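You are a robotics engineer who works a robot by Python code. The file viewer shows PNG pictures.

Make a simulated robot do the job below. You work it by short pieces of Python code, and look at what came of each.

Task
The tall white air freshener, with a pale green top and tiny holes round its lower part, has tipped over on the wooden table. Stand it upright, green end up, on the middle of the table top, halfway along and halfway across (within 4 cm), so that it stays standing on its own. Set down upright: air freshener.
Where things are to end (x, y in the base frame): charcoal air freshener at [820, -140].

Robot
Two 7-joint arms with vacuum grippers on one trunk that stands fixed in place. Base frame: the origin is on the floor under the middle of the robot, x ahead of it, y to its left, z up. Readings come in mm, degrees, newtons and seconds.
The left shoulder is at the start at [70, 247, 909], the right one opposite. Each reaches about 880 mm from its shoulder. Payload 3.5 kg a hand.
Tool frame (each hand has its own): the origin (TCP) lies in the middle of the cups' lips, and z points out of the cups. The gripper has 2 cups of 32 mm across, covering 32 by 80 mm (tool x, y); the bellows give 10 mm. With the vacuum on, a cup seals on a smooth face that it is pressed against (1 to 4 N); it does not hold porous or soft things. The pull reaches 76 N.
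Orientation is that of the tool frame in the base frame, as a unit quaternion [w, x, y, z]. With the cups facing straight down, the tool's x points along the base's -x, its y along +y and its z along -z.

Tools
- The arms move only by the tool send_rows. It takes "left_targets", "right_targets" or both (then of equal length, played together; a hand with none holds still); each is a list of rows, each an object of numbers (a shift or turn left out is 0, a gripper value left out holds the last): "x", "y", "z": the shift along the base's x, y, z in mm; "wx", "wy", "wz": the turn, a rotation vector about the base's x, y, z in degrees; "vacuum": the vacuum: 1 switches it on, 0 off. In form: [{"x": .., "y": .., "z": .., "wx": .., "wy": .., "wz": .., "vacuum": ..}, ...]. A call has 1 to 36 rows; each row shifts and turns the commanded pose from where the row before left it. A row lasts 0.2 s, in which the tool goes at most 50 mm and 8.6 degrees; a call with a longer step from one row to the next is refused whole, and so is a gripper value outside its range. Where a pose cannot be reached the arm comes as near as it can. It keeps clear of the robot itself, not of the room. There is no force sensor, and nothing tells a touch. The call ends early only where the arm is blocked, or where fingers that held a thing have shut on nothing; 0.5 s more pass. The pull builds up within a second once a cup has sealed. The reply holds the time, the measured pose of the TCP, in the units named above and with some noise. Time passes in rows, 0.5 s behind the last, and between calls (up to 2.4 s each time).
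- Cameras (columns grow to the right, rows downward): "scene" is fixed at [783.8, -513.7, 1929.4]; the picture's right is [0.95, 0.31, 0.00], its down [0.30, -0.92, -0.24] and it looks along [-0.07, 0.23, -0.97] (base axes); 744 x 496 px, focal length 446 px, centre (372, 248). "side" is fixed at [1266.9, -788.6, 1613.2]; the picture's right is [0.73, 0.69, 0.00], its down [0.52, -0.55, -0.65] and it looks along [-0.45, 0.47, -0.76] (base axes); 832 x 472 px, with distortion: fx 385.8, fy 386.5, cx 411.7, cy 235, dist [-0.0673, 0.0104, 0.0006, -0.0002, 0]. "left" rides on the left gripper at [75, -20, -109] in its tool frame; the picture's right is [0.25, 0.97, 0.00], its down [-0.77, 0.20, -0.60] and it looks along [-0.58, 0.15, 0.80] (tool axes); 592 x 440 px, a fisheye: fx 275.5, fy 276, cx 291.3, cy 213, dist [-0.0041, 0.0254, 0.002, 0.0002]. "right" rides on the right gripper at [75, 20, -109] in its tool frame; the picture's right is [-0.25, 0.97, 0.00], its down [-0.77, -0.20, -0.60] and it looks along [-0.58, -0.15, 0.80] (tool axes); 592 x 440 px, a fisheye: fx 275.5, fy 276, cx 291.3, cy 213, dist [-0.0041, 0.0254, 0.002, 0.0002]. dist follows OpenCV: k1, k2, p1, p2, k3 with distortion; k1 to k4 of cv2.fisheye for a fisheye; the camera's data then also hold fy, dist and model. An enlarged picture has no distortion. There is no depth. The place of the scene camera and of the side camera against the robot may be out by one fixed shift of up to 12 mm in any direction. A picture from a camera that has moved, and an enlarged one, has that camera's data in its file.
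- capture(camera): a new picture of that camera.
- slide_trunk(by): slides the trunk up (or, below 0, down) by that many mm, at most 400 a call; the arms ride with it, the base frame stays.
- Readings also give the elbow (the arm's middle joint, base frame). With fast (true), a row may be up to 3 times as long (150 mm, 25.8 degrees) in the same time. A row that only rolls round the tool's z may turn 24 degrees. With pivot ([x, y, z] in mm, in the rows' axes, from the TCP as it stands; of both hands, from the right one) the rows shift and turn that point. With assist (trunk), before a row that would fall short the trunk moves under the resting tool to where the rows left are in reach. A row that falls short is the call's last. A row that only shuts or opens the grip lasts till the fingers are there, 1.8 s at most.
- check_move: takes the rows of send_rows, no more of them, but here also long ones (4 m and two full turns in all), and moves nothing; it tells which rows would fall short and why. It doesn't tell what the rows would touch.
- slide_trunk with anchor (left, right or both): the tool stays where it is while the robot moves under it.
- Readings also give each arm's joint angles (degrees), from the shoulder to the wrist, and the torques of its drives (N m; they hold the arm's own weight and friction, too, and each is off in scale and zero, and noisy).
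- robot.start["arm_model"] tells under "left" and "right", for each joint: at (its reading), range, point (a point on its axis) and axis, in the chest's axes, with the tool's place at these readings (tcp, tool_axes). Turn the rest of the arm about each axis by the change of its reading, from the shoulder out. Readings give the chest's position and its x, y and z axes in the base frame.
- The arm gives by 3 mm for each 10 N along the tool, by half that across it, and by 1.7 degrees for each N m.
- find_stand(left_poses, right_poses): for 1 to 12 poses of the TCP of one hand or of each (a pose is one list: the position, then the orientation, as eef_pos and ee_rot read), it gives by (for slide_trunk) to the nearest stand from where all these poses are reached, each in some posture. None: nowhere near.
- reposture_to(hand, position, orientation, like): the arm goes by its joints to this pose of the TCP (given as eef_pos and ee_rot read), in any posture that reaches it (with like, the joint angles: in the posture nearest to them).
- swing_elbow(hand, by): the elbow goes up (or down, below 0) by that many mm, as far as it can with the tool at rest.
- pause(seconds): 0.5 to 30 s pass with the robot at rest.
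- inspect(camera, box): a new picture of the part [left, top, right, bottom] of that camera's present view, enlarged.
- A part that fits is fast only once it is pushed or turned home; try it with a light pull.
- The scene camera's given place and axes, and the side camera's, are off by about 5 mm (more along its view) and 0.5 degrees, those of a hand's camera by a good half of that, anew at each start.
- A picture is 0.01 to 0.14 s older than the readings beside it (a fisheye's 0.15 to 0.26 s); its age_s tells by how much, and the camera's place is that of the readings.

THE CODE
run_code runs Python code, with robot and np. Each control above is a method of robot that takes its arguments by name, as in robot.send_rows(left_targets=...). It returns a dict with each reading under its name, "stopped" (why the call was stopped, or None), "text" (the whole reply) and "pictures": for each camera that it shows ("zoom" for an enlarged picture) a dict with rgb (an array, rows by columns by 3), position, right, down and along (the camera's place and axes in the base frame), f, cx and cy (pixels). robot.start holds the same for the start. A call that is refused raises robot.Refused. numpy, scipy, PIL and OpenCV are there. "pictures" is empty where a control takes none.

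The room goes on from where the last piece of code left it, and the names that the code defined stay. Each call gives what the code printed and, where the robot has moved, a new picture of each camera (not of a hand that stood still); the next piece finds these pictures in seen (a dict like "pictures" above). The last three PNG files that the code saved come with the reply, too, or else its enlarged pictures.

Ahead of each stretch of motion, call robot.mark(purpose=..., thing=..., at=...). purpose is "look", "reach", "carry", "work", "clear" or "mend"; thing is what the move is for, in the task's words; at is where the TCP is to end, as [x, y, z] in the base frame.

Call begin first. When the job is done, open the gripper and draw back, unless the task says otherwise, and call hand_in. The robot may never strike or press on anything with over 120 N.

Request:
begin()

```text
The code runs in /workdir/runs/start0.
time_s: 0.0
left_eef_pos: [493.9, 172.8, 1079.9]
left_ee_rot: [0.001, 0.001, 1.0, 0.0]
left_joint angles: [169.0, -1.8, 14.2, 81.2, 21.7, -87.5, -7.3]
left_joint torques: [14.38, 2.94, 1.06, -10.0, 0.0, -0.13, 0.2]
left_elbow: [168.9, 229.4, 1252.8]
right_eef_pos: [457.9, -210.7, 1118.2]
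right_ee_rot: [0.0, 0.0, 1.0, 0.001]
right_joint angles: [169.6, -8.6, 6.6, 74.9, 63.0, -98.1, -54.6]
right_joint torques: [11.49, 3.41, -1.33, -6.78, 0.08, 0.03, -0.02]
right_elbow: [163.2, -190.3, 1250.0]
trunk travel left (down, up): [-404.0, 436.0]
chest position: [-0.7, 0.0, 908.2]
chest axes: [[1.0, -0.0002, -0.0001], [0.0002, 1.0, 0.0], [0.0001, 0.0, 1.0]]
at 0 s; pictures: scene, right, left, side
```

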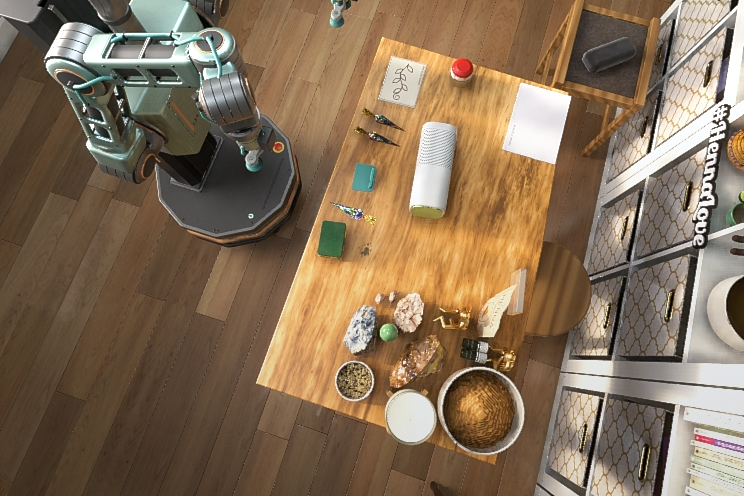

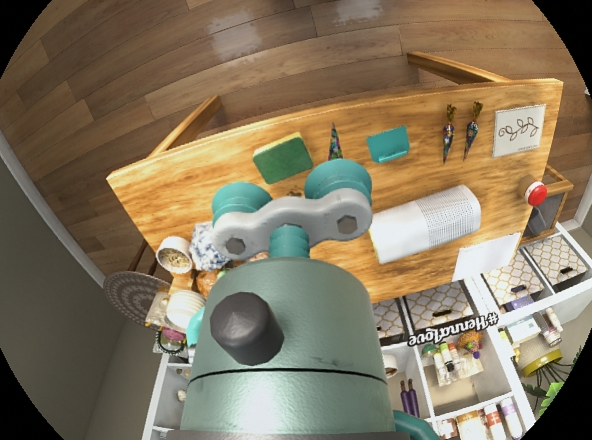

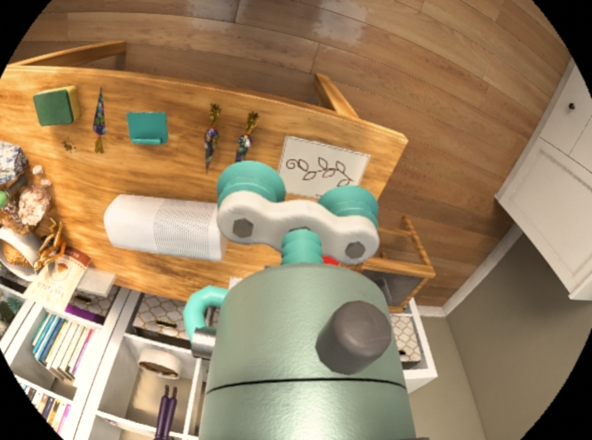

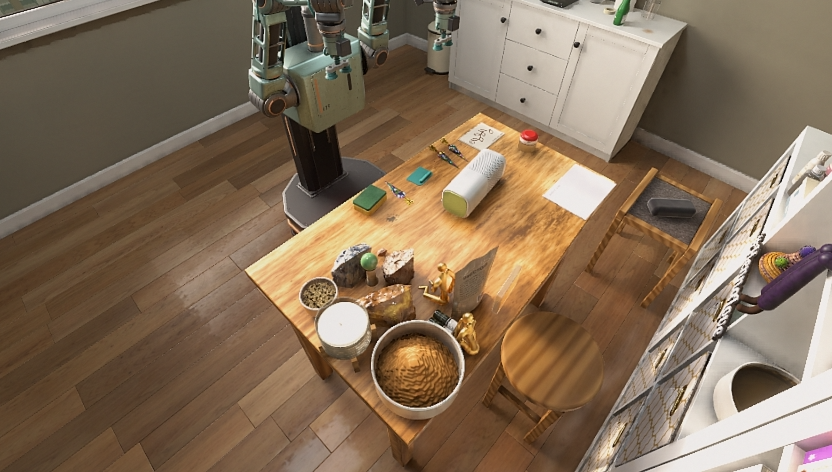

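```python
import json
print({k:(v if k not in('pictures','text') else None) for k,v in robot.start.items()})
for c,p in robot.start['pictures'].items():
    print(c,{k:v for k,v in p.items() if k!='rgb'})
z1=robot.inspect(camera='scene',box=[370,105,500,235])
z2=robot.inspect(camera='side',box=[420,135,530,230])
z3=robot.inspect(camera='right',box=[350,165,500,285])
for z in (z1,z2,z3):
    for c,p in z['pictures'].items():
        print(c,p['rgb'].shape,{k:v for k,v in p.items() if k!='rgb'})
```

```text
{'stopped': None, 'text': None, 'time_s': 0.0, 'left_eef_pos': [493.9, 172.8, 1079.9], 'left_ee_rot': [0.001, 0.001, 1.0, 0.0], 'left_joint angles': [169.0, -1.8, 14.2, 81.2, 21.7, -87.5, -7.3], 'left_joint torques': [14.38, 2.94, 1.06, -10.0, 0.0, -0.13, 0.2], 'left_elbow': [168.9, 229.4, 1252.8], 'right_eef_pos': [457.9, -210.7, 1118.2], 'right_ee_rot': [0.0, 0.0, 1.0, 0.001], 'right_joint angles': [169.6, -8.6, 6.6, 74.9, 63.0, -98.1, -54.6], 'right_joint torques': [11.49, 3.41, -1.33, -6.78, 0.08, 0.03, -0.02], 'right_elbow': [163.2, -190.3, 1250.0], 'trunk travel left (down, up)': [-404.0, 436.0], 'chest position': [-0.7, 0.0, 908.2], 'chest axes': [[1.0, -0.0002, -0.0001], [0.0002, 1.0, 0.0], [0.0001, 0.0, 1.0]], 'pictures': None, 'arm_model': {'left': {'at': [168.98, -1.84, 14.23, 81.24, 21.66, -87.45, -7.34], 'range': [[-66.0, 170.0], [-23.0, 147.0], [-147.0, 147.0], [2.0, 144.0], [-84.0, 84.0], [-115.0, 115.0], [-172.0, 172.0]], 'point': [[69.9, 174.2, 0.1], [69.9, 246.7, 0.1], [90.4, 243.3, 105.2], [167.6, 227.6, 344.6], [416.8, 164.4, 365.1], [493.8, 174.3, 361.6], [493.8, 174.3, 306.6]], 'axis': [[0.0, -1.0, 0.0], [-0.9816, 0.0, 0.191], [-0.1909, 0.0321, -0.9811], [0.2472, 0.9688, -0.0164], [0.0439, 0.0057, 0.999], [0.1276, -0.9918, 0.0], [-0.0002, 0.0, 1.0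]], 'slides': [False, False, False, False, False, False, False], 'tcp': [493.9, 174.3, 171.6], 'tool_axes': [[-1.0, 0.0003, -0.0002], [0.0003, 1.0, 0.0], [0.0002, 0.0, -1.0]]}, 'right': {'at': [169.6, -8.59, 6.62, 74.88, 63.0, -98.12, -54.62], 'range': [[-66.0, 170.0], [-23.0, 147.0], [-147.0, 147.0], [2.0, 144.0], [-84.0, 84.0], [-115.0, 115.0], [-172.0, 172.0]], 'point': [[69.9, -174.2, 0.1], [69.9, -246.7, 0.1], [89.0, -230.7, 104.3], [163.9, -189.8, 341.4], [414.0, -148.1, 388.6], [458.5, -210.8, 399.6], [458.5, -210.8, 344.6]], 'axis': [[0.0, -1.0, 0.0], [0.9836, 0.0, -0.1805], [0.1784, 0.1494, 0.9725], [-0.1402, 0.9822, -0.1252], [0.0818, -0.1145, -0.99], [-0.8155, -0.5787, -0.0004], [0.0001, 0.0006, -1.0]], 'slides': [False, False, False, False, False, False, False], 'tcp': [458.6, -210.7, 209.6], 'tool_axes': [[-1.0, 0.0004, -0.0001], [0.0004, 1.0, 0.0006], [0.0001, 0.0006, -1.0]]}}}
scene {'position': array([ 783.8, -513.7, 1929.4]), 'right': array([0.9507, 0.3101, 0.    ]), 'down': array([ 0.3011, -0.9231, -0.2391]), 'along': array([-0.0741,  0.2273, -0.971 ]), 'f': 446.5, 'cx': 372.0, 'cy': 248.0, 'age_s': 0.095}
right {'position': array([ 383.1, -189.8, 1227.9]), 'right': array([ 2.534e-01,  9.673e-01, -2.000e-04]), 'down': array([ 0.7716, -0.2019,  0.6032]), 'along': array([ 0.5835, -0.1531, -0.7976]), 'f': 275.5, 'cx': 291.3, 'cy': 213.0, 'fy': 276.0, 'dist': array([-0.0041,  0.0254,  0.002 ,  0.0002]), 'model': 'fisheye', 'age_s': 0.224}
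left {'position': array([ 419.3,  154.4, 1190.7]), 'right': array([-2.523e-01,  9.676e-01, -2.000e-04]), 'down': array([0.7712, 0.2012, 0.6039]), 'along': array([ 0.5845,  0.1522, -0.797 ]), 'f': 275.5, 'cx': 291.3, 'cy': 213.0, 'fy': 276.0, 'dist': array([-0.0041,  0.0254,  0.002 ,  0.0002]), 'model': 'fisheye', 'age_s': 0.204}
side {'position': array([1266.9, -788.6, 1613.2]), 'right': array([0.7254, 0.6883, 0.    ]), 'down': array([ 0.5212, -0.5494, -0.6531]), 'along': array([-0.4495,  0.4738, -0.7573]), 'f': 385.8, 'cx': 411.7, 'cy': 235.0, 'fy': 386.5, 'dist': array([-0.0673,  0.0104,  0.0006, -0.0002,  0.    ]), 'model': 'radial', 'age_s': 0.065}
zoom (496, 744, 3) {'position': array([ 783.8, -513.7, 1929.4]), 'right': array([0.9507, 0.3101, 0.    ]), 'down': array([ 0.3011, -0.9231, -0.2391]), 'along': array([-0.0741,  0.2273, -0.971 ]), 'f': 1703.7, 'cx': 131.6, 'cy': 545.6, 'age_s': 0.095}
zoom (474, 832, 3) {'position': array([1266.9, -788.6, 1613.2]), 'right': array([0.7254, 0.6883, 0.    ]), 'down': array([ 0.5212, -0.5494, -0.6531]), 'along': array([-0.4495,  0.4738, -0.7573]), 'f': 1903.1, 'cx': 100.1, 'cy': 498.2, 'age_s': 0.065}
zoom (592, 592, 3) {'position': array([ 383.1, -189.8, 1227.9]), 'right': array([ 2.534e-01,  9.673e-01, -2.000e-04]), 'down': array([ 0.7716, -0.2019,  0.6032]), 'along': array([ 0.5835, -0.1531, -0.7976]), 'f': 792.6, 'cx': -171.6, 'cy': 250.6, 'age_s': 0.224}
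at 0 s; pictures: 002_zoom.png, 003_zoom.png, 004_zoom.png
```

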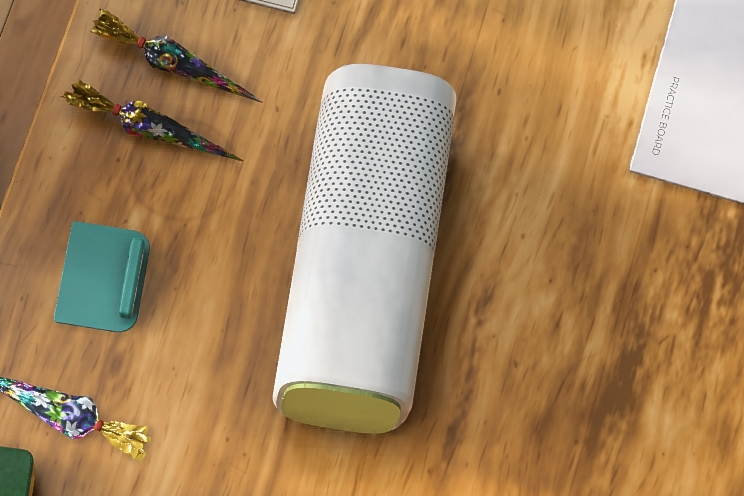

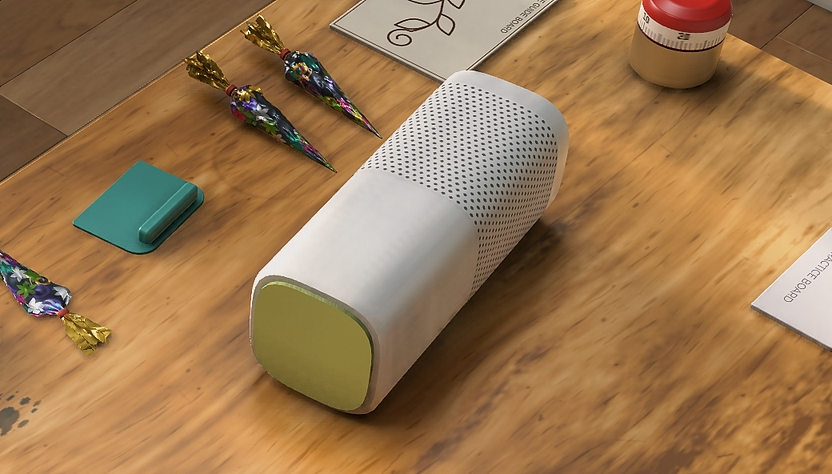

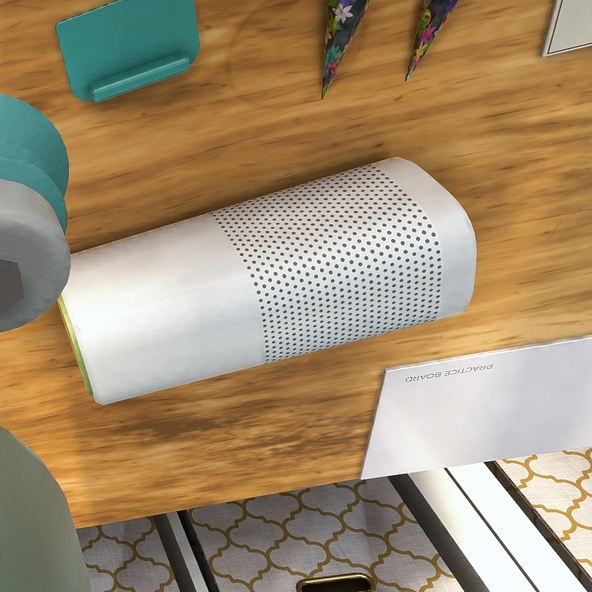

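```python
import cv2
from PIL import Image
Z1,Z2,Z3=[z['pictures']['zoom'] for z in (z1,z2,z3)]
P0=robot.start['pictures']
def ray(p,u,v):
    fx=p['f'];fy=p.get('fy',fx)
    K=np.array([[fx,0,p['cx']],[0,fy,p['cy']],[0,0,1.]])
    pt=np.array([[[u,v]]],float)
    m=p.get('model')
    if m=='fisheye': x,y=cv2.fisheye.undistortPoints(pt,K,np.array(p['dist'],float))[0,0]
    elif m=='radial': x,y=cv2.undistortPoints(pt,K,np.array(p['dist'],float))[0,0]
    else: x,y=(u-p['cx'])/fx,(v-p['cy'])/fy
    d=x*np.array(p['right'])+y*np.array(p['down'])+np.array(p['along'])
    return np.array(p['position'],float),d/np.linalg.norm(d)
def proj(p,X):
    X=np.atleast_2d(np.array(X,float))-p['position']
    c=np.stack([X@p['right'],X@p['down'],X@p['along']],1)
    fx=p['f'];fy=p.get('fy',fx)
    K=np.array([[fx,0,p['cx']],[0,fy,p['cy']],[0,0,1.]])
    m=p.get('model')
    if m=='fisheye': return cv2.fisheye.projectPoints(c[None],np.zeros(3),np.zeros(3),K,np.array(p['dist'],float))[0][0]
    if m=='radial': return cv2.projectPoints(c,np.zeros(3),np.zeros(3),K,np.array(p['dist'],float))[0][:,0]
    return np.stack([fx*c[:,0]/c[:,2]+p['cx'],fy*c[:,1]/c[:,2]+p['cy']],1)
def tri(*obs):
    A=np.zeros((3,3));b=np.zeros(3);rs=[ray(*o) for o in obs]
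    for o,d in rs:
        M=np.eye(3)-np.outer(d,d);A+=M;b+=M@o
    X=np.linalg.solve(A,b)
    return X.round(1),[round(float(np.linalg.norm(np.cross(X-o,d))),1) for o,d in rs]
def onz(p,u,v,z):
    o,d=ray(p,u,v);return o+d*(z-o[2])/d[2]
S,D,L,R=P0['scene'],P0['side'],P0['left'],P0['right']
print('near left',tri((S,383,38),(D,480,113),(L,408,138),(R,561,80)))
print('near right',tri((S,257,382),(D,246,270),(R,107,176)))
print('far left',tri((S,572,92),(D,618,183)))
print('far right',tri((S,495,464),(D,408,447)))
Z4=robot.inspect(camera='left',box=[90,160,240,290])['pictures']['zoom']
Z5=robot.inspect(camera='left',box=[260,100,420,220])['pictures']['zoom']
Z6=robot.inspect(camera='right',box=[470,65,580,175])['pictures']['zoom']
```

```text
near left (array([523.4, 389. , 766.3]), [2.9, 7.4, 0.5, 10.4])
near right (array([ 522.1, -658.7,  758.6]), [5.0, 4.0, 2.7])
far left (array([1107.7,  391.7,  762.2]), [0.5, 0.5])
far right (array([1142.5, -662.3,  753.1]), [4.3, 4.3])
at 0 s; pictures: 005_zoom.png, 006_zoom.png, 007_zoom.png
```

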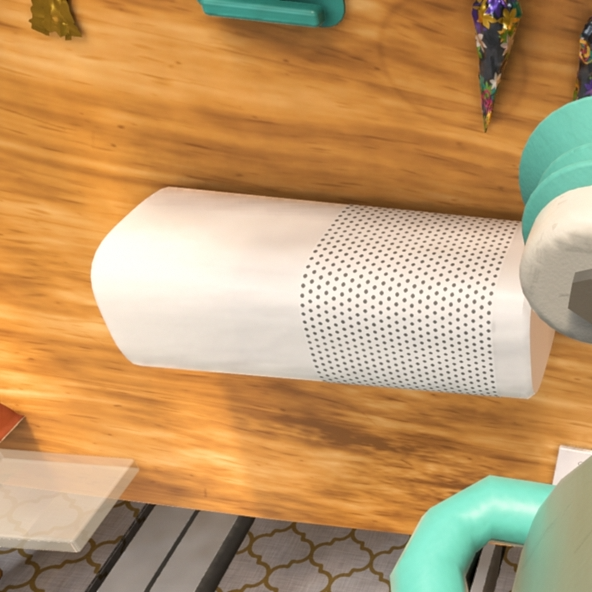

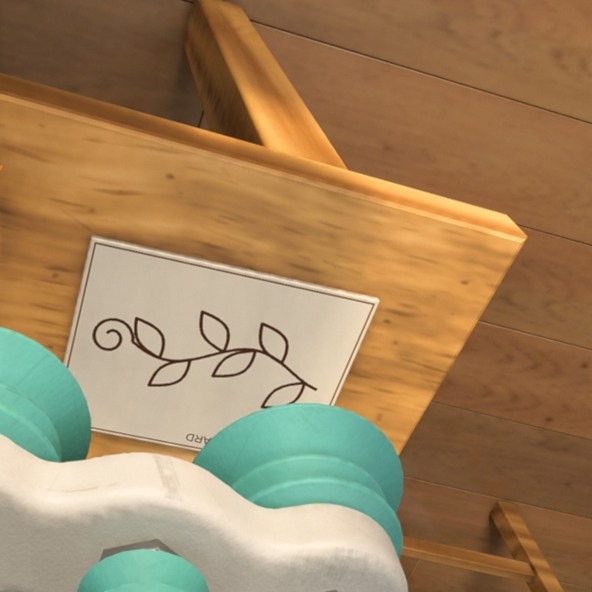

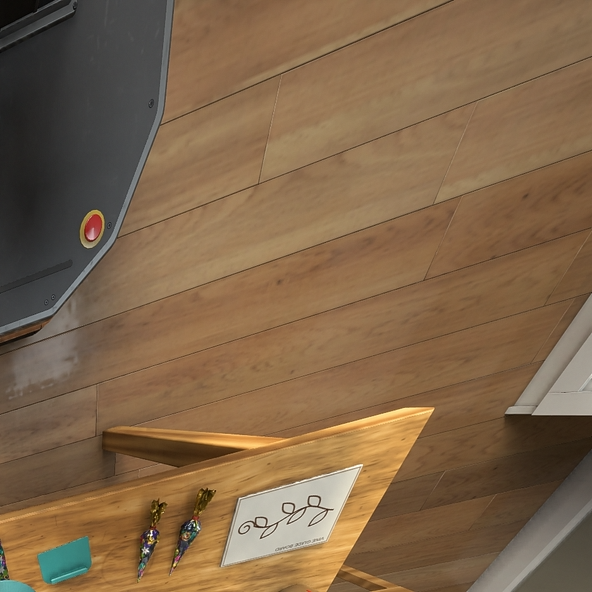

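```python
Z7=robot.inspect(camera='scene',box=[345,25,495,125])['pictures']['zoom']
Z8=robot.inspect(camera='side',box=[420,100,560,180])['pictures']['zoom']
Z9=robot.inspect(camera='right',box=[430,80,540,170])['pictures']['zoom']
```

```text
at 0 s; pictures: 008_zoom.png, 009_zoom.png, 010_zoom.png
```

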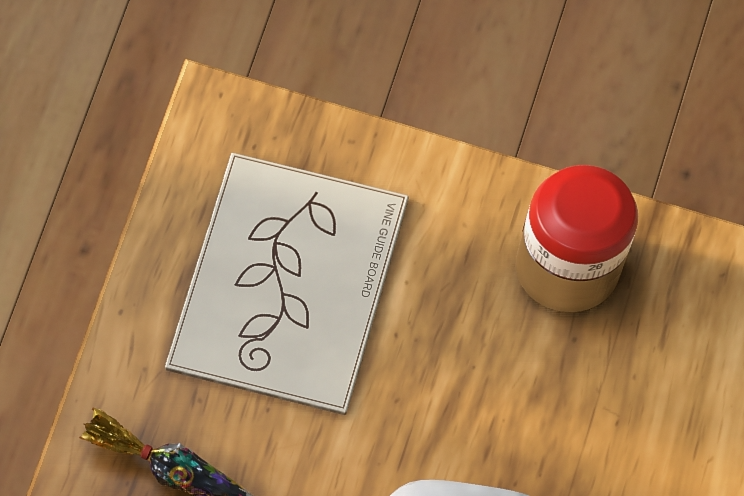

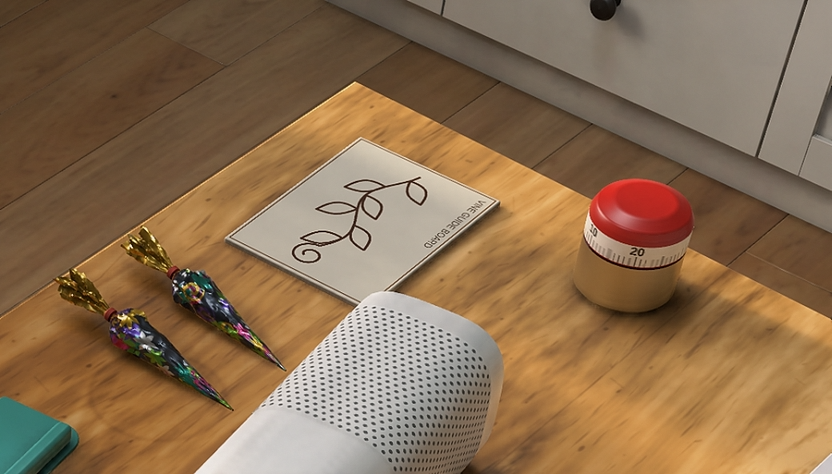

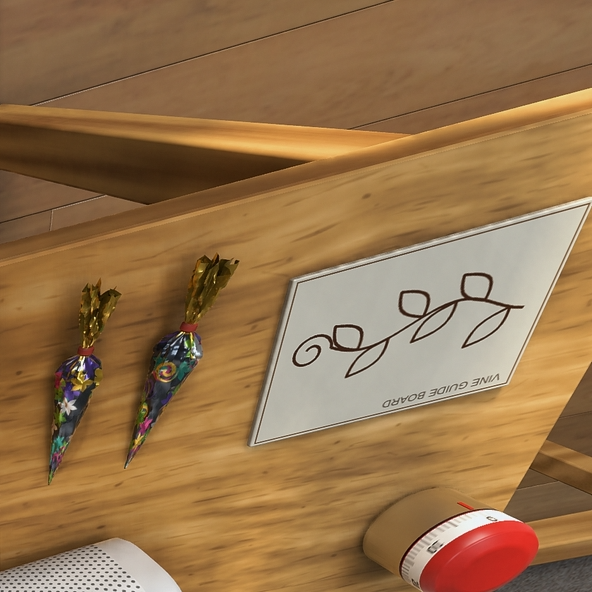

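```python
Z10=robot.inspect(camera='scene',box=[280,155,445,265])['pictures']['zoom']
Z11=robot.inspect(camera='side',box=[325,155,465,235])['pictures']['zoom']
Z12=robot.inspect(camera='right',box=[245,100,415,220])['pictures']['zoom']
```

```text
at 0 s; pictures: 011_zoom.png, 012_zoom.png, 013_zoom.png
```

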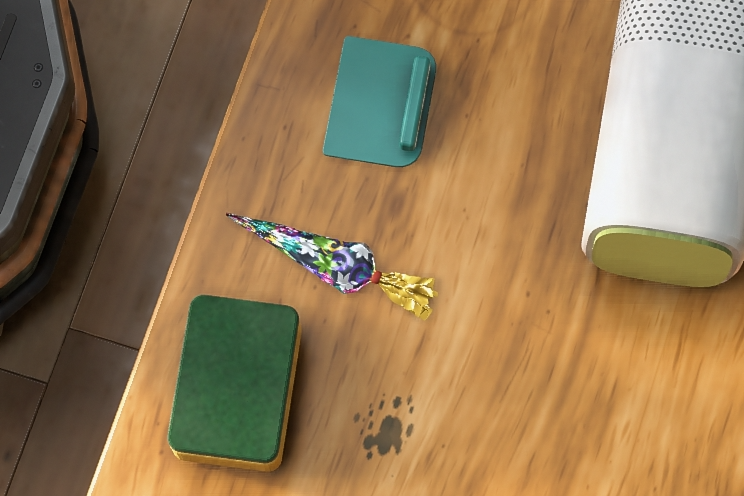

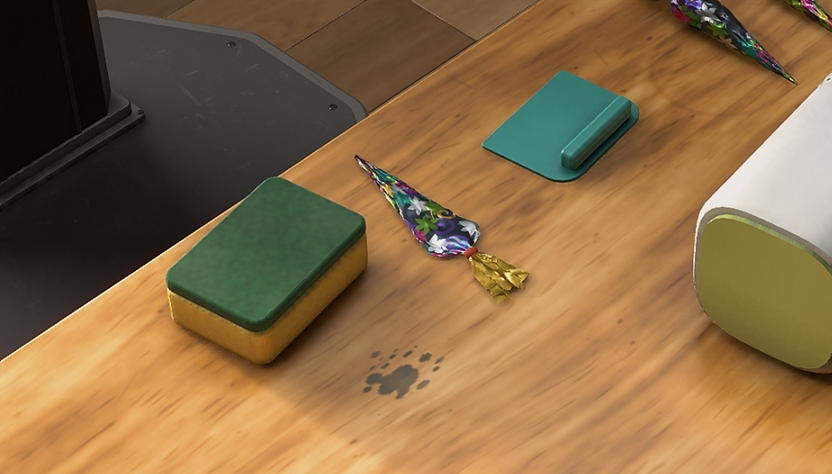

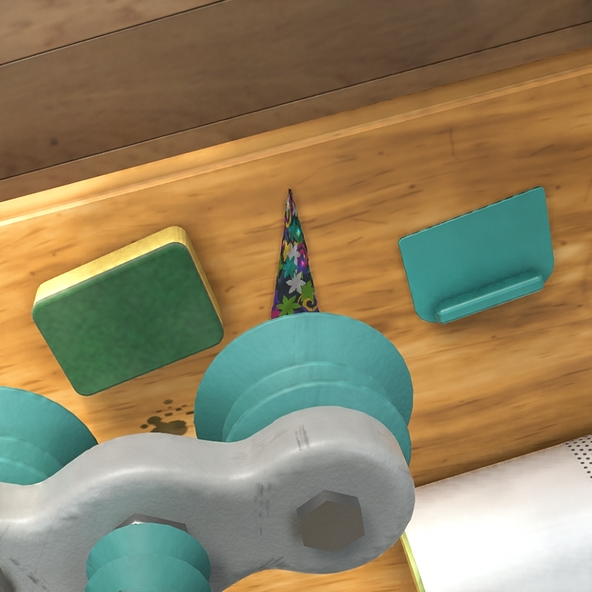

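```python
Z13=robot.inspect(camera='left',box=[85,80,230,180])['pictures']['zoom']
Z14=robot.inspect(camera='scene',box=[400,165,470,230])['pictures']['zoom']
Z15=robot.inspect(camera='side',box=[425,170,495,225])['pictures']['zoom']
```

```text
at 0 s; pictures: 014_zoom.png, 015_zoom.png, 016_zoom.png
```

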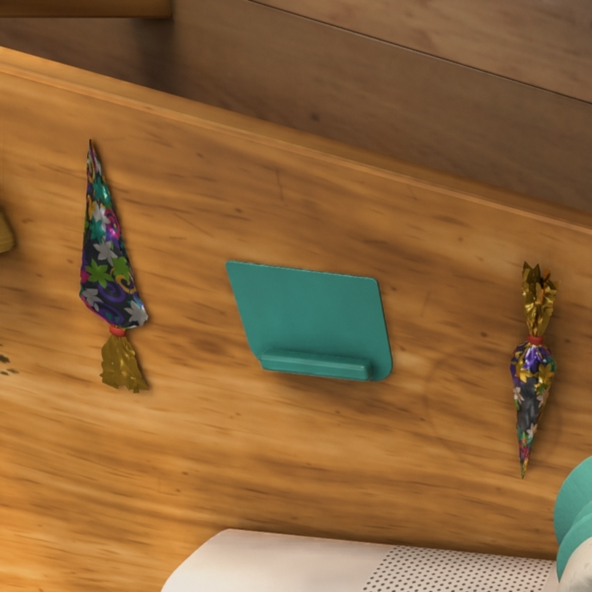

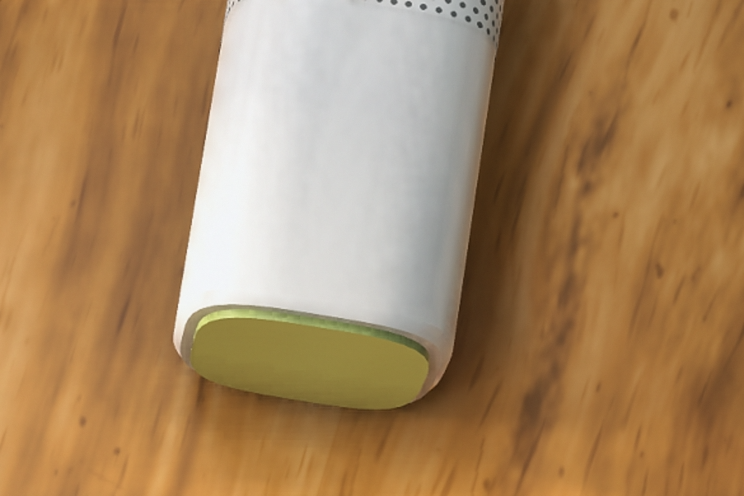

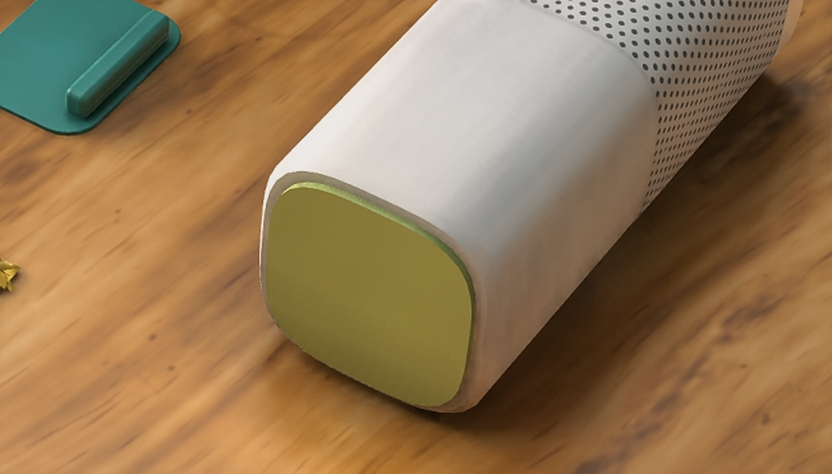

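```python
from scipy.optimize import least_squares
from scipy.spatial.transform import Rotation as Rot
camof={}
for n,zs in dict(scene=[S,Z1,Z7,Z10,Z14],side=[D,Z2,Z8,Z11,Z15],right=[R,Z3,Z6,Z9,Z12],left=[L,Z4,Z5,Z13]).items():
    for z in zs: z['cam']=n
feats={
'tip1':[(Z1,262,102),(Z2,381,138),(Z8,286,371),(Z3,405,83),(Z9,125,469)],
'tip2':[(Z1,243,160),(Z2,337,172),(Z8,233,410),(Z3,322,100),(Z9,49,486),(Z4,485,133),(Z13,522,479)],
'tip3':[(Z10,226,214),(Z11,355,156),(Z12,290,188),(Z13,91,139)],
'scrA':[(Z10,346,37),(Z11,561,70),(Z12,543,186),(Z13,377,279)],
'scrB':[(Z10,323,154),(Z11,482,146),(Z12,399,239),(Z13,226,261)],
'tabNL':[(Z7,186,60),(Z8,355,82),(Z5,526,238),(Z6,434,408)],
'cardA':[(Z7,232,153),(Z8,361,137),(Z5,379,299),(Z6,363,464)],
'cardB':[(Z7,165,367),(Z8,224,238),(Z5,92,237),(Z9,293,279)],
'cardC':[(Z7,346,412),(Z9,249,446)],
'cardD':[(Z7,408,196),(Z8,500,201),(Z9,508,385)],
'vine':[(Z7,317,193),(Z8,420,177),(Z9,523,307),(Z5,316,389)],
'tabNR':[(S,257,382),(D,246,270),(R,107,176)],
'prac':[(Z1,629,171),(Z2,751,304),(Z3,385,369),(Z4,560,447)],
}
cams=['scene','side','right','left']
def corr(p,x):
    i=cams.index(p['cam']);q=dict(p)
    dr=Rot.from_rotvec(np.radians(x[i*6+3:i*6+6]))
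    q['position']=np.array(p['position'])+x[i*6:i*6+3]+(x[24:27] if i<2 else 0)
    for k in('right','down','along'): q[k]=dr.apply(p[k])
    return q
names=list(feats)
X0=np.array([tri(*feats[n])[0] for n in names])
for n in names: print(n,tri(*feats[n]))
def res(x):
    r=[]
    for j,n in enumerate(names):
        X=x[27+3*j:30+3*j]
        for p,u,v in feats[n]:
            r+=list((proj(corr(p,x),X)[0]-[u,v])/1.2)
    for i in range(4):
        s=1 if i<2 else .55
        r+=list(x[i*6:i*6+3]/(3.5*s))+list(x[i*6+3:i*6+6]/(.33*s))
    r+=list(x[24:27]/5)
    return np.array(r)
sol=least_squares(res,np.r_[np.zeros(27),X0.ravel()])
xc=sol.x
print(xc[:24].reshape(4,6).round(2),xc[24:27].round(1),sol.cost)
cov=np.linalg.inv(sol.jac.T@sol.jac)
for j,n in enumerate(names): print(n,xc[27+3*j:30+3*j].round(1),np.sqrt(np.diag(cov))[27+3*j:30+3*j].round(1))
```

```text
tip1 (array([682.8, 108.2, 772.3]), [3.4, 3.3, 3.2, 4.9, 4.8])
tip2 (array([683. ,  62.2, 769.2]), [1.7, 3.1, 2.8, 6.0, 5.8, 3.4, 3.3])
tip3 (array([ 545.4, -154.4,  769. ]), [1.1, 4.0, 3.1, 4.9])
scrA (array([578.3, -22.3, 769.9]), [0.5, 3.8, 4.8, 4.7])
scrB (array([589.3, -99.6, 768.5]), [0.5, 3.2, 3.9, 4.3])
tabNL (array([525.2, 387.6, 771.9]), [3.7, 4.5, 1.5, 8.5])
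cardA (array([571.4, 331.6, 775.5]), [3.2, 4.5, 1.1, 8.1])
cardB (array([576.1, 184.2, 774.2]), [1.9, 3.3, 3.3, 7.3])
cardC (array([685. , 187.4, 770.2]), [4.9, 4.9])
cardD (array([679.8, 334.9, 775.4]), [3.9, 4.3, 7.8])
vine (array([627.4, 321. , 775.7]), [3.0, 4.2, 8.0, 1.3])
tabNR (array([ 522.1, -658.7,  758.6]), [5.0, 4.0, 2.7])
prac (array([956.9, 141. , 769.1]), [2.9, 3.9, 7.5, 1.1])
[[-0.26  0.11  0.37 -0.2  -0.   -0.46]
 [ 1.14  0.1  -1.88 -0.22 -0.24 -0.09]
 [-0.45  0.3   0.77  0.11 -0.08  0.11]
 [ 0.19 -0.37 -0.31 -0.01  0.07  0.04]] [ 1.8  0.4 -3.1] 8.673567807529206
tip1 [688.9 113.1 759.9] [2.1 2.  3. ]
tip2 [688.8  63.3 759.7] [2.1 1.8 2.9]
tip3 [ 549.3 -155.3  760.3] [1.8 1.7 2.8]
scrA [582.8 -21.9 760.3] [1.8 1.7 2.9]
scrB [ 593.8 -100.1  759.6] [1.9 1.7 2.8]
tabNL [529.1 396.4 757.5] [1.9 3.3 3.8]
cardA [576.1 338.3 762.4] [1.9 2.8 3.5]
cardB [581.  187.8 762.5] [1.9 2.1 3.1]
cardC [690.8 192.  761.7] [2.2 2.4 3.5]
cardD [685.8 341.4 763.1] [2.2 2.9 3.4]
vine [632.9 326.8 763.4] [2.1 2.7 3.4]
tabNR [ 524.6 -661.3  751.1] [2.9 3.7 4.3]
prac [964.6 141.6 761.3] [3.  2.2 3.1]
at 0 s; pictures: none, as the robot has not moved
```

```python
sil=[(Z1,[(322,95),(300,235),(275,385),(456,110),(436,250),(413,400),(335,69),(360,64),(400,68),(440,78),(453,90)]),
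(Z2,[(445,81),(362,167),(262,270),(545,210),(470,300),(380,403),(460,71),(480,72),(520,87),(550,102),(566,120),(568,145)]),
(Z3,[(75,254),(210,213),(380,160),(105,404),(265,364),(440,319),(400,157),(430,175),(460,203),(475,230),(476,270),(472,300)]),
(Z4,[(170,187),(345,204),(515,220),(140,365),(320,381),(500,397),(130,212),(100,245),(91,275),(100,310),(120,350),(540,385),(549,350)]),
(Z14,[(224,15),(198,180),(175,325),(497,45),(475,200),(453,345)]),
(Z15,[(430,8),(350,90),(280,163),(640,215),(560,310),(485,395),(261,230)])]
grn=[(Z15,[(298,187),(330,196),(380,216),(430,240),(460,268),(471,300),(470,340),(463,380),(450,402),(430,407),(400,399),(350,377),(300,348),(275,320),(266,280),(268,240),(276,208)]),
(Z14,[(192,352),(197,332),(212,320),(240,317),(300,323),(360,333),(405,346),(425,360),(428,375),(420,393),(405,405),(375,409),(330,405),(270,396),(220,385),(198,372)])]
th=np.linspace(0,2*np.pi,160,endpoint=False)
def axes_(q):
    Rm=Rot.from_euler('ZXY',[q[3],q[4],q[5]],degrees=True).as_matrix()
    return Rm
def ring(q,a,s,n=None):
    n=n or q[7]
    r=a/(np.abs(np.cos(th))**n+np.abs(np.sin(th))**n)**(1/n)
    return q[:3]+np.stack([r*np.cos(th),np.full_like(th,s),r*np.sin(th)],1)@axes_(q).T
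from scipy.spatial import ConvexHull
def sd(pts,uv):
    h=ConvexHull(pts).equations
    return (np.array(uv)@h[:,:2].T+h[:,2]).max(1)
def res2(q):
    r=[]
    body=np.r_[ring(q,q[6],0),ring(q,q[11],q[8])]
    for p,uv in sil: r+=list(sd(proj(corr(p,xc),body),uv))
    for p,uv in grn: r+=list(sd(proj(corr(p,xc),ring(q,q[9],-q[10])),uv))
    return np.array(r)
s2=least_squares(res2,[800,-120,805,12,0,0,46,4,230,41,3,46],loss='soft_l1')
q=s2.x;print(q.round(2),np.abs(res2(q)).mean(),np.abs(res2(q)).max())
ims=[]
for p in (Z1,Z2,Z3,Z4):
    im=p['rgb'].copy()
    for rg in (ring(q,q[6],0),ring(q,q[11],q[8]),ring(q,q[9],-q[10]),ring(q,q[6],q[8]/2)):
        cv2.polylines(im,[proj(corr(p,xc),rg).round().astype(np.int32)],True,(255,0,0),1)
    ims.append(cv2.copyMakeBorder(im,0,592-im.shape[0],0,832-im.shape[1],cv2.BORDER_CONSTANT))
Image.fromarray(np.vstack([np.hstack(ims[:2]),np.hstack(ims[2:])])).save('fit.png')
```

```text
code7:16: RuntimeWarning: overflow encountered in power
  r=a/(np.abs(np.cos(th))**n+np.abs(np.sin(th))**n)**(1/n)
code7:16: RuntimeWarning: divide by zero encountered in power
  r=a/(np.abs(np.cos(th))**n+np.abs(np.sin(th))**n)**(1/n)
code7:16: RuntimeWarning: divide by zero encountered in divide
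  r=a/(np.abs(np.cos(th))**n+np.abs(np.sin(th))**n)**(1/n)
code7:17: RuntimeWarning: invalid value encountered in multiply
  return q[:3]+np.stack([r*np.cos(th),np.full_like(th,s),r*np.sin(th)],1)@axes_(q).T
code7:17: RuntimeWarning: invalid value encountered in matmul
  return q[:3]+np.stack([r*np.cos(th),np.full_like(th,s),r*np.sin(th)],1)@axes_(q).T
Traceback (most recent call last):
  File "code7", line 28, in <module>
    s2=least_squares(res2,[800,-120,805,12,0,0,46,4,230,41,3,46],loss='soft_l1')
  File "code7", line 25, in res2
    for p,uv in sil: r+=list(sd(proj(corr(p,xc),body),uv))
                             ~~^^^^^^^^^^^^^^^^^^^^^^^^^^
  File "code7", line 20, in sd
    h=ConvexHull(pts).equations
      ~~~~~~~~~~^^^^^
ValueError: Points cannot contain NaN
at 0 s; pictures: none, as the robot has not moved
```

```python
print(tri((corr(Z14,xc),310,362),(corr(Z15,xc),368,297)))
s2=least_squares(res2,[800,-100,805,12,0,0,46,4,230,41,3,46],loss='soft_l1',
  bounds=([700,-200,780,-10,-5,-20,35,2.2,150,30,0,35],[900,0,830,30,5,20,60,8,300,55,10,60]))
q=s2.x;print(q.round(2),np.abs(res2(q)).mean(),np.abs(res2(q)).max())
ims=[]
for p in (Z1,Z2,Z3,Z4):
    im=p['rgb'].copy()
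    for rg in (ring(q,q[6],0),ring(q,q[11],q[8]),ring(q,q[9],-q[10]),ring(q,q[6],q[8]/2)):
        cv2.polylines(im,[proj(corr(p,xc),rg).round().astype(np.int32)],True,(255,0,0),1)
    ims.append(cv2.copyMakeBorder(im,0,592-im.shape[0],0,832-im.shape[1],cv2.BORDER_CONSTANT))
Image.fromarray(np.vstack([np.hstack(ims[:2]),np.hstack(ims[2:])])).save('fit.png')
```

```text
(array([ 810.7, -118.7,  806.1]), [0.0, 0.0])
[ 8.0971e+02 -1.1372e+02  8.0559e+02  7.7000e+00  3.0000e-02 -1.4700e+00
  4.7290e+01  3.4400e+00  2.3255e+02  4.0260e+01  5.8000e+00  4.7380e+01] 0.7684093955122827 2.704868399381212
at 0 s; pictures: fit.png
```

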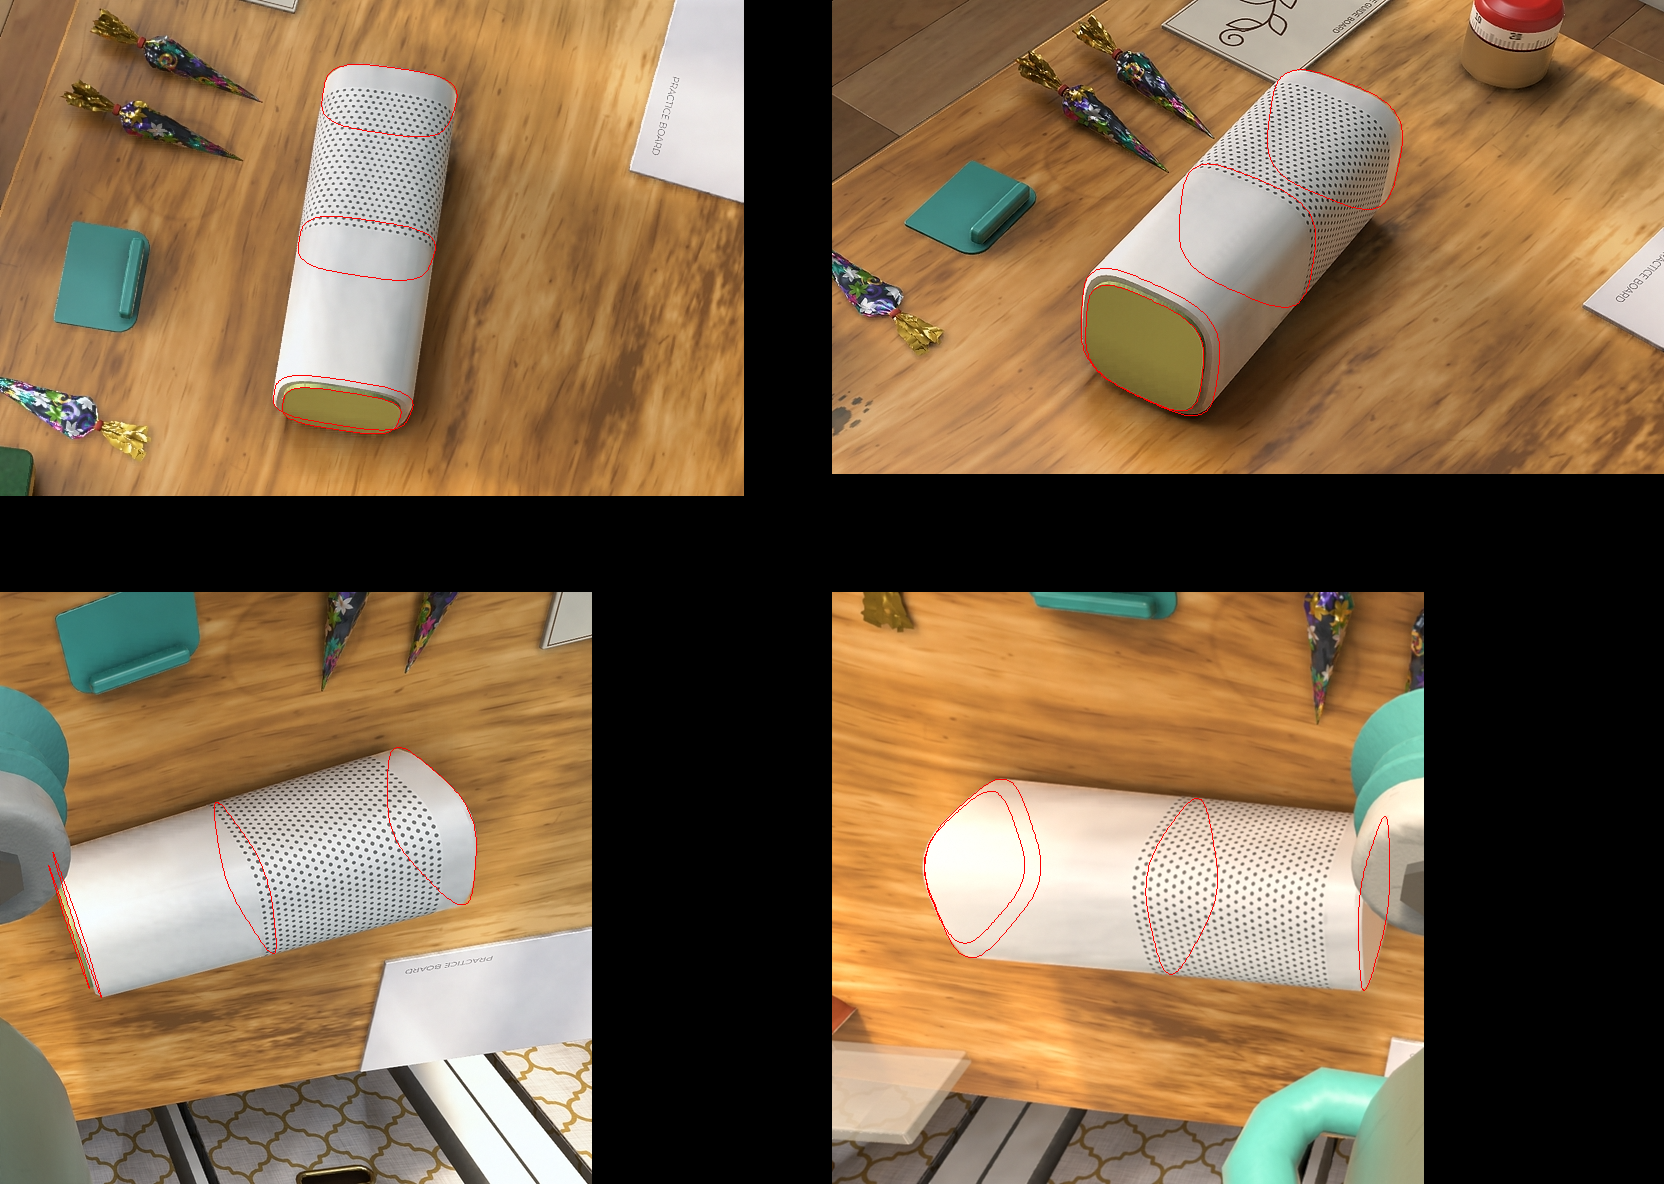

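```python
np.set_printoptions(suppress=True,precision=3)
yaw=np.radians(q[3]); a_=np.array([-np.sin(yaw),np.cos(yaw),0]); p_=np.array([-np.cos(yaw),-np.sin(yaw),0]); up=np.array([0,0,1.])
C0=q[:3].copy()
from scipy.optimize import brentq
def ztop(x,A=47.3,n=q[7]): return A*(1-abs(x/A)**n)**(1/n)
def chord(phi):
    c=16*np.cos(np.radians(phi))
    x=brentq(lambda x:(ztop(x-c)-ztop(x+c))/(2*c)-np.tan(np.radians(phi)),-1,47.2-c)
    zc=(ztop(x-c)+ztop(x+c))/2
    return x,ztop(x),(ztop(x)-zc)*np.cos(np.radians(phi))
def quat(Rm): 
    x,y,z,w=Rot.from_matrix(Rm).as_quat();return [w,x,y,z]
def rotof(qq): return Rot.from_quat([qq[1],qq[2],qq[3],qq[0]])
def grasp(phi,s=60):
    x,z,sag=chord(phi)
    n=np.cos(np.radians(phi))*up+np.sin(np.radians(phi))*p_
    tz=-n;ty=a_;tx=np.cross(ty,tz)
    return C0+a_*s+p_*x+up*z,np.stack([tx,ty,tz],1)
for phi in (0,8,12,14,15,16,18,20,25,30):
    P,Rm=grasp(phi)
    pose=[list(map(float,list(P)+quat(Rm)))]
    out=[]
    for h in('right','left'):
        r=robot.find_stand(**{h+'_poses':pose}); out.append(r['text'])
    print(phi,np.round(chord(phi),1),P.round(1),out)
Z16=robot.inspect(camera='side',box=[235,0,415,130])['pictures']['zoom']
Z17=robot.inspect(camera='scene',box=[30,0,310,200])['pictures']['zoom']
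```

```text
0 [ 0.  47.3  0.3] [801.7 -54.3 852.9] ['by: None', 'by: None']
8 [17.1 46.9  1.8] [784.7 -56.6 852.5] ['by: None', 'by: None']
12 [20.8 46.5  2.5] [781.1 -57.  852.1] ['by: None', 'by: None']
14 [22.2 46.3  2.8] [779.6 -57.2 851.8] ['by: None', 'by: None']
15 [22.9 46.1  2.9] [779.  -57.3 851.7] ['by: None', 'by: None']
16 [23.5 46.   3. ] [778.4 -57.4 851.6] ['by: None', 'by: None']
18 [24.7 45.8  3.3] [777.2 -57.6 851.4] ['by: None', 'by: None']
20 [25.7 45.5  3.6] [776.2 -57.7 851.1] ['by: None', 'by: None']
25 [28.  44.9  4.1] [773.9 -58.  850.5] ['by: 100.0', 'by: None']
30 [29.9 44.2  4.5] [772.  -58.3 849.8] ['by: 100.0', 'by: None']
at 0 s; pictures: scene, side, 037_zoom.png, 038_zoom.png
```

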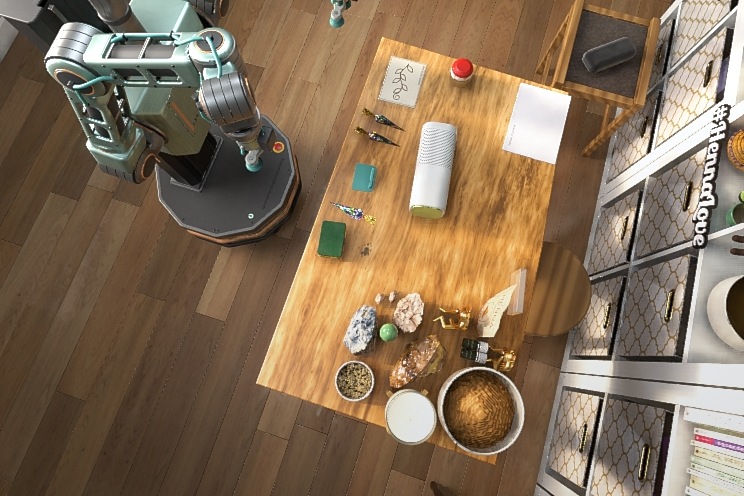

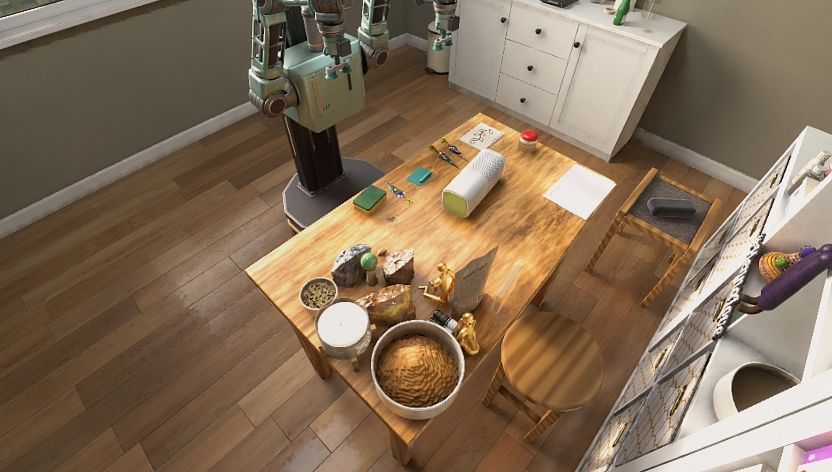

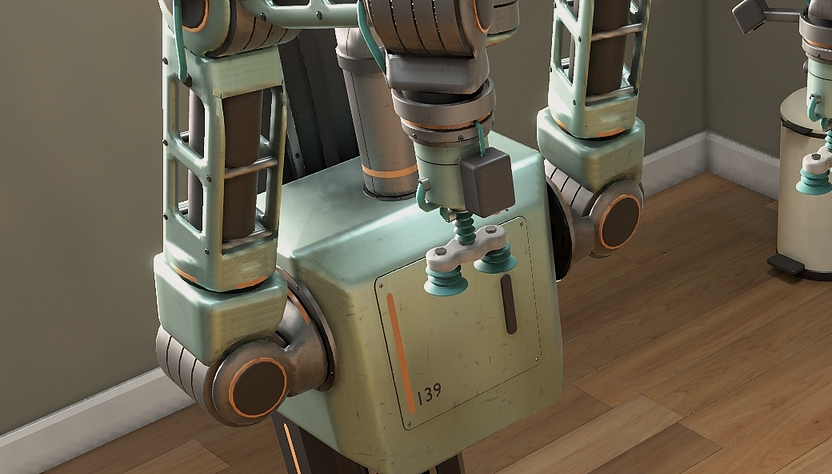

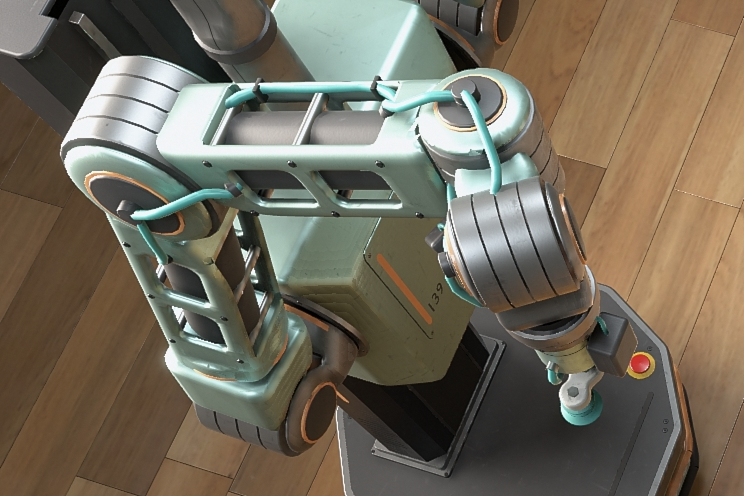

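```python
AM=robot.start['arm_model']
def fk(h,j,chest=(-0.7,0,908.2)):
    m=AM[h];Rm=np.eye(3);t=np.zeros(3);pts=[];axs=[]
    for i in range(7):
        ax=np.array(m['axis'][i]);ax=ax/np.linalg.norm(ax);pt=np.array(m['point'][i])
        pts.append(Rm@pt+t+chest);axs.append(Rm@ax)
        Ri=Rot.from_rotvec(ax*np.radians(j[i]-m['at'][i])).as_matrix()
        t=t+Rm@(pt-Ri@pt);Rm=Rm@Ri
    return Rm@np.array(m['tcp'])+t+chest,Rm@np.array(m['tool_axes']).T,np.array(pts),np.array(axs)
def ik(h,P,Rm,j0,chest,w=0.003):
    rg=np.array(AM[h]['range'])
    def f(j):
        p,r,_,_=fk(h,j,chest)
        return np.r_[p-P,np.degrees(Rot.from_matrix(r@Rm.T).as_rotvec())*4,(j-j0)*w]
    s=least_squares(f,np.clip(j0,rg[:,0]+.1,rg[:,1]-.1),bounds=(rg[:,0],rg[:,1]))
    return s.x,np.linalg.norm(s.fun[:6])
j0=np.array(AM['right']['at'])
def row(d,w,**k): 
    r=dict(x=d[0],y=d[1],z=d[2],wx=w[0],wy=w[1],wz=w[2]);r={a:float(b) for a,b in r.items()};r.update(k);return r
Pn=np.array(robot.start['right_eef_pos']);Rn=rotof(robot.start['right_ee_rot'])
for phi in (12,14,16,18,20,22,25):
    P,Rm=grasp(phi)
    j,e=ik('right',P,Rm,np.array([110,-10,0,40,0,-50,0.]),np.array([-0.7,0,1030]))
    r=robot.check_move(right_targets=[row(P-Pn,(Rot.from_matrix(Rm)*Rn.inv()).as_rotvec(degrees=True))])
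    print(phi,j.round(0),round(e,1),r['text'])
```

```text
12 [ 96. -15.  -0.  10.  -0. -73.   8.] 2.9 right hand would fall short: row 1 (row 1: the arm is stretched; short by 26.0 mm and 1.0 degrees; no clear posture reaches the last pose from here; it does with the tool turned by [23.0, -18.0, 4.0] degrees about the base axes; with assist the robot looks for a place from which the rows are in reach)
14 [102. -16.   2.  23.   2. -65.   6.] 0.0 right hand would fall short: row 1 (row 1: the arm is stretched; short by 12.0 mm and 0.0 degrees; the last pose is in reach with the trunk moved by 50.0 mm; with assist the robot looks for a place from which the rows are in reach)
16 [106. -15.   4.  31.   3. -58.   6.] 0.0 every row is in reach
18 [109. -15.   4.  37.   3. -53.   6.] 0.0 every row is in reach
20 [111. -15.   5.  42.   3. -48.   6.] 0.0 every row is in reach
22 [113. -15.   5.  46.   3. -44.   6.] 0.0 every row is in reach
25 [115. -15.   5.  51.   3. -38.   7.] 0.0 every row is in reach
at 0 s; pictures: scene, side
```

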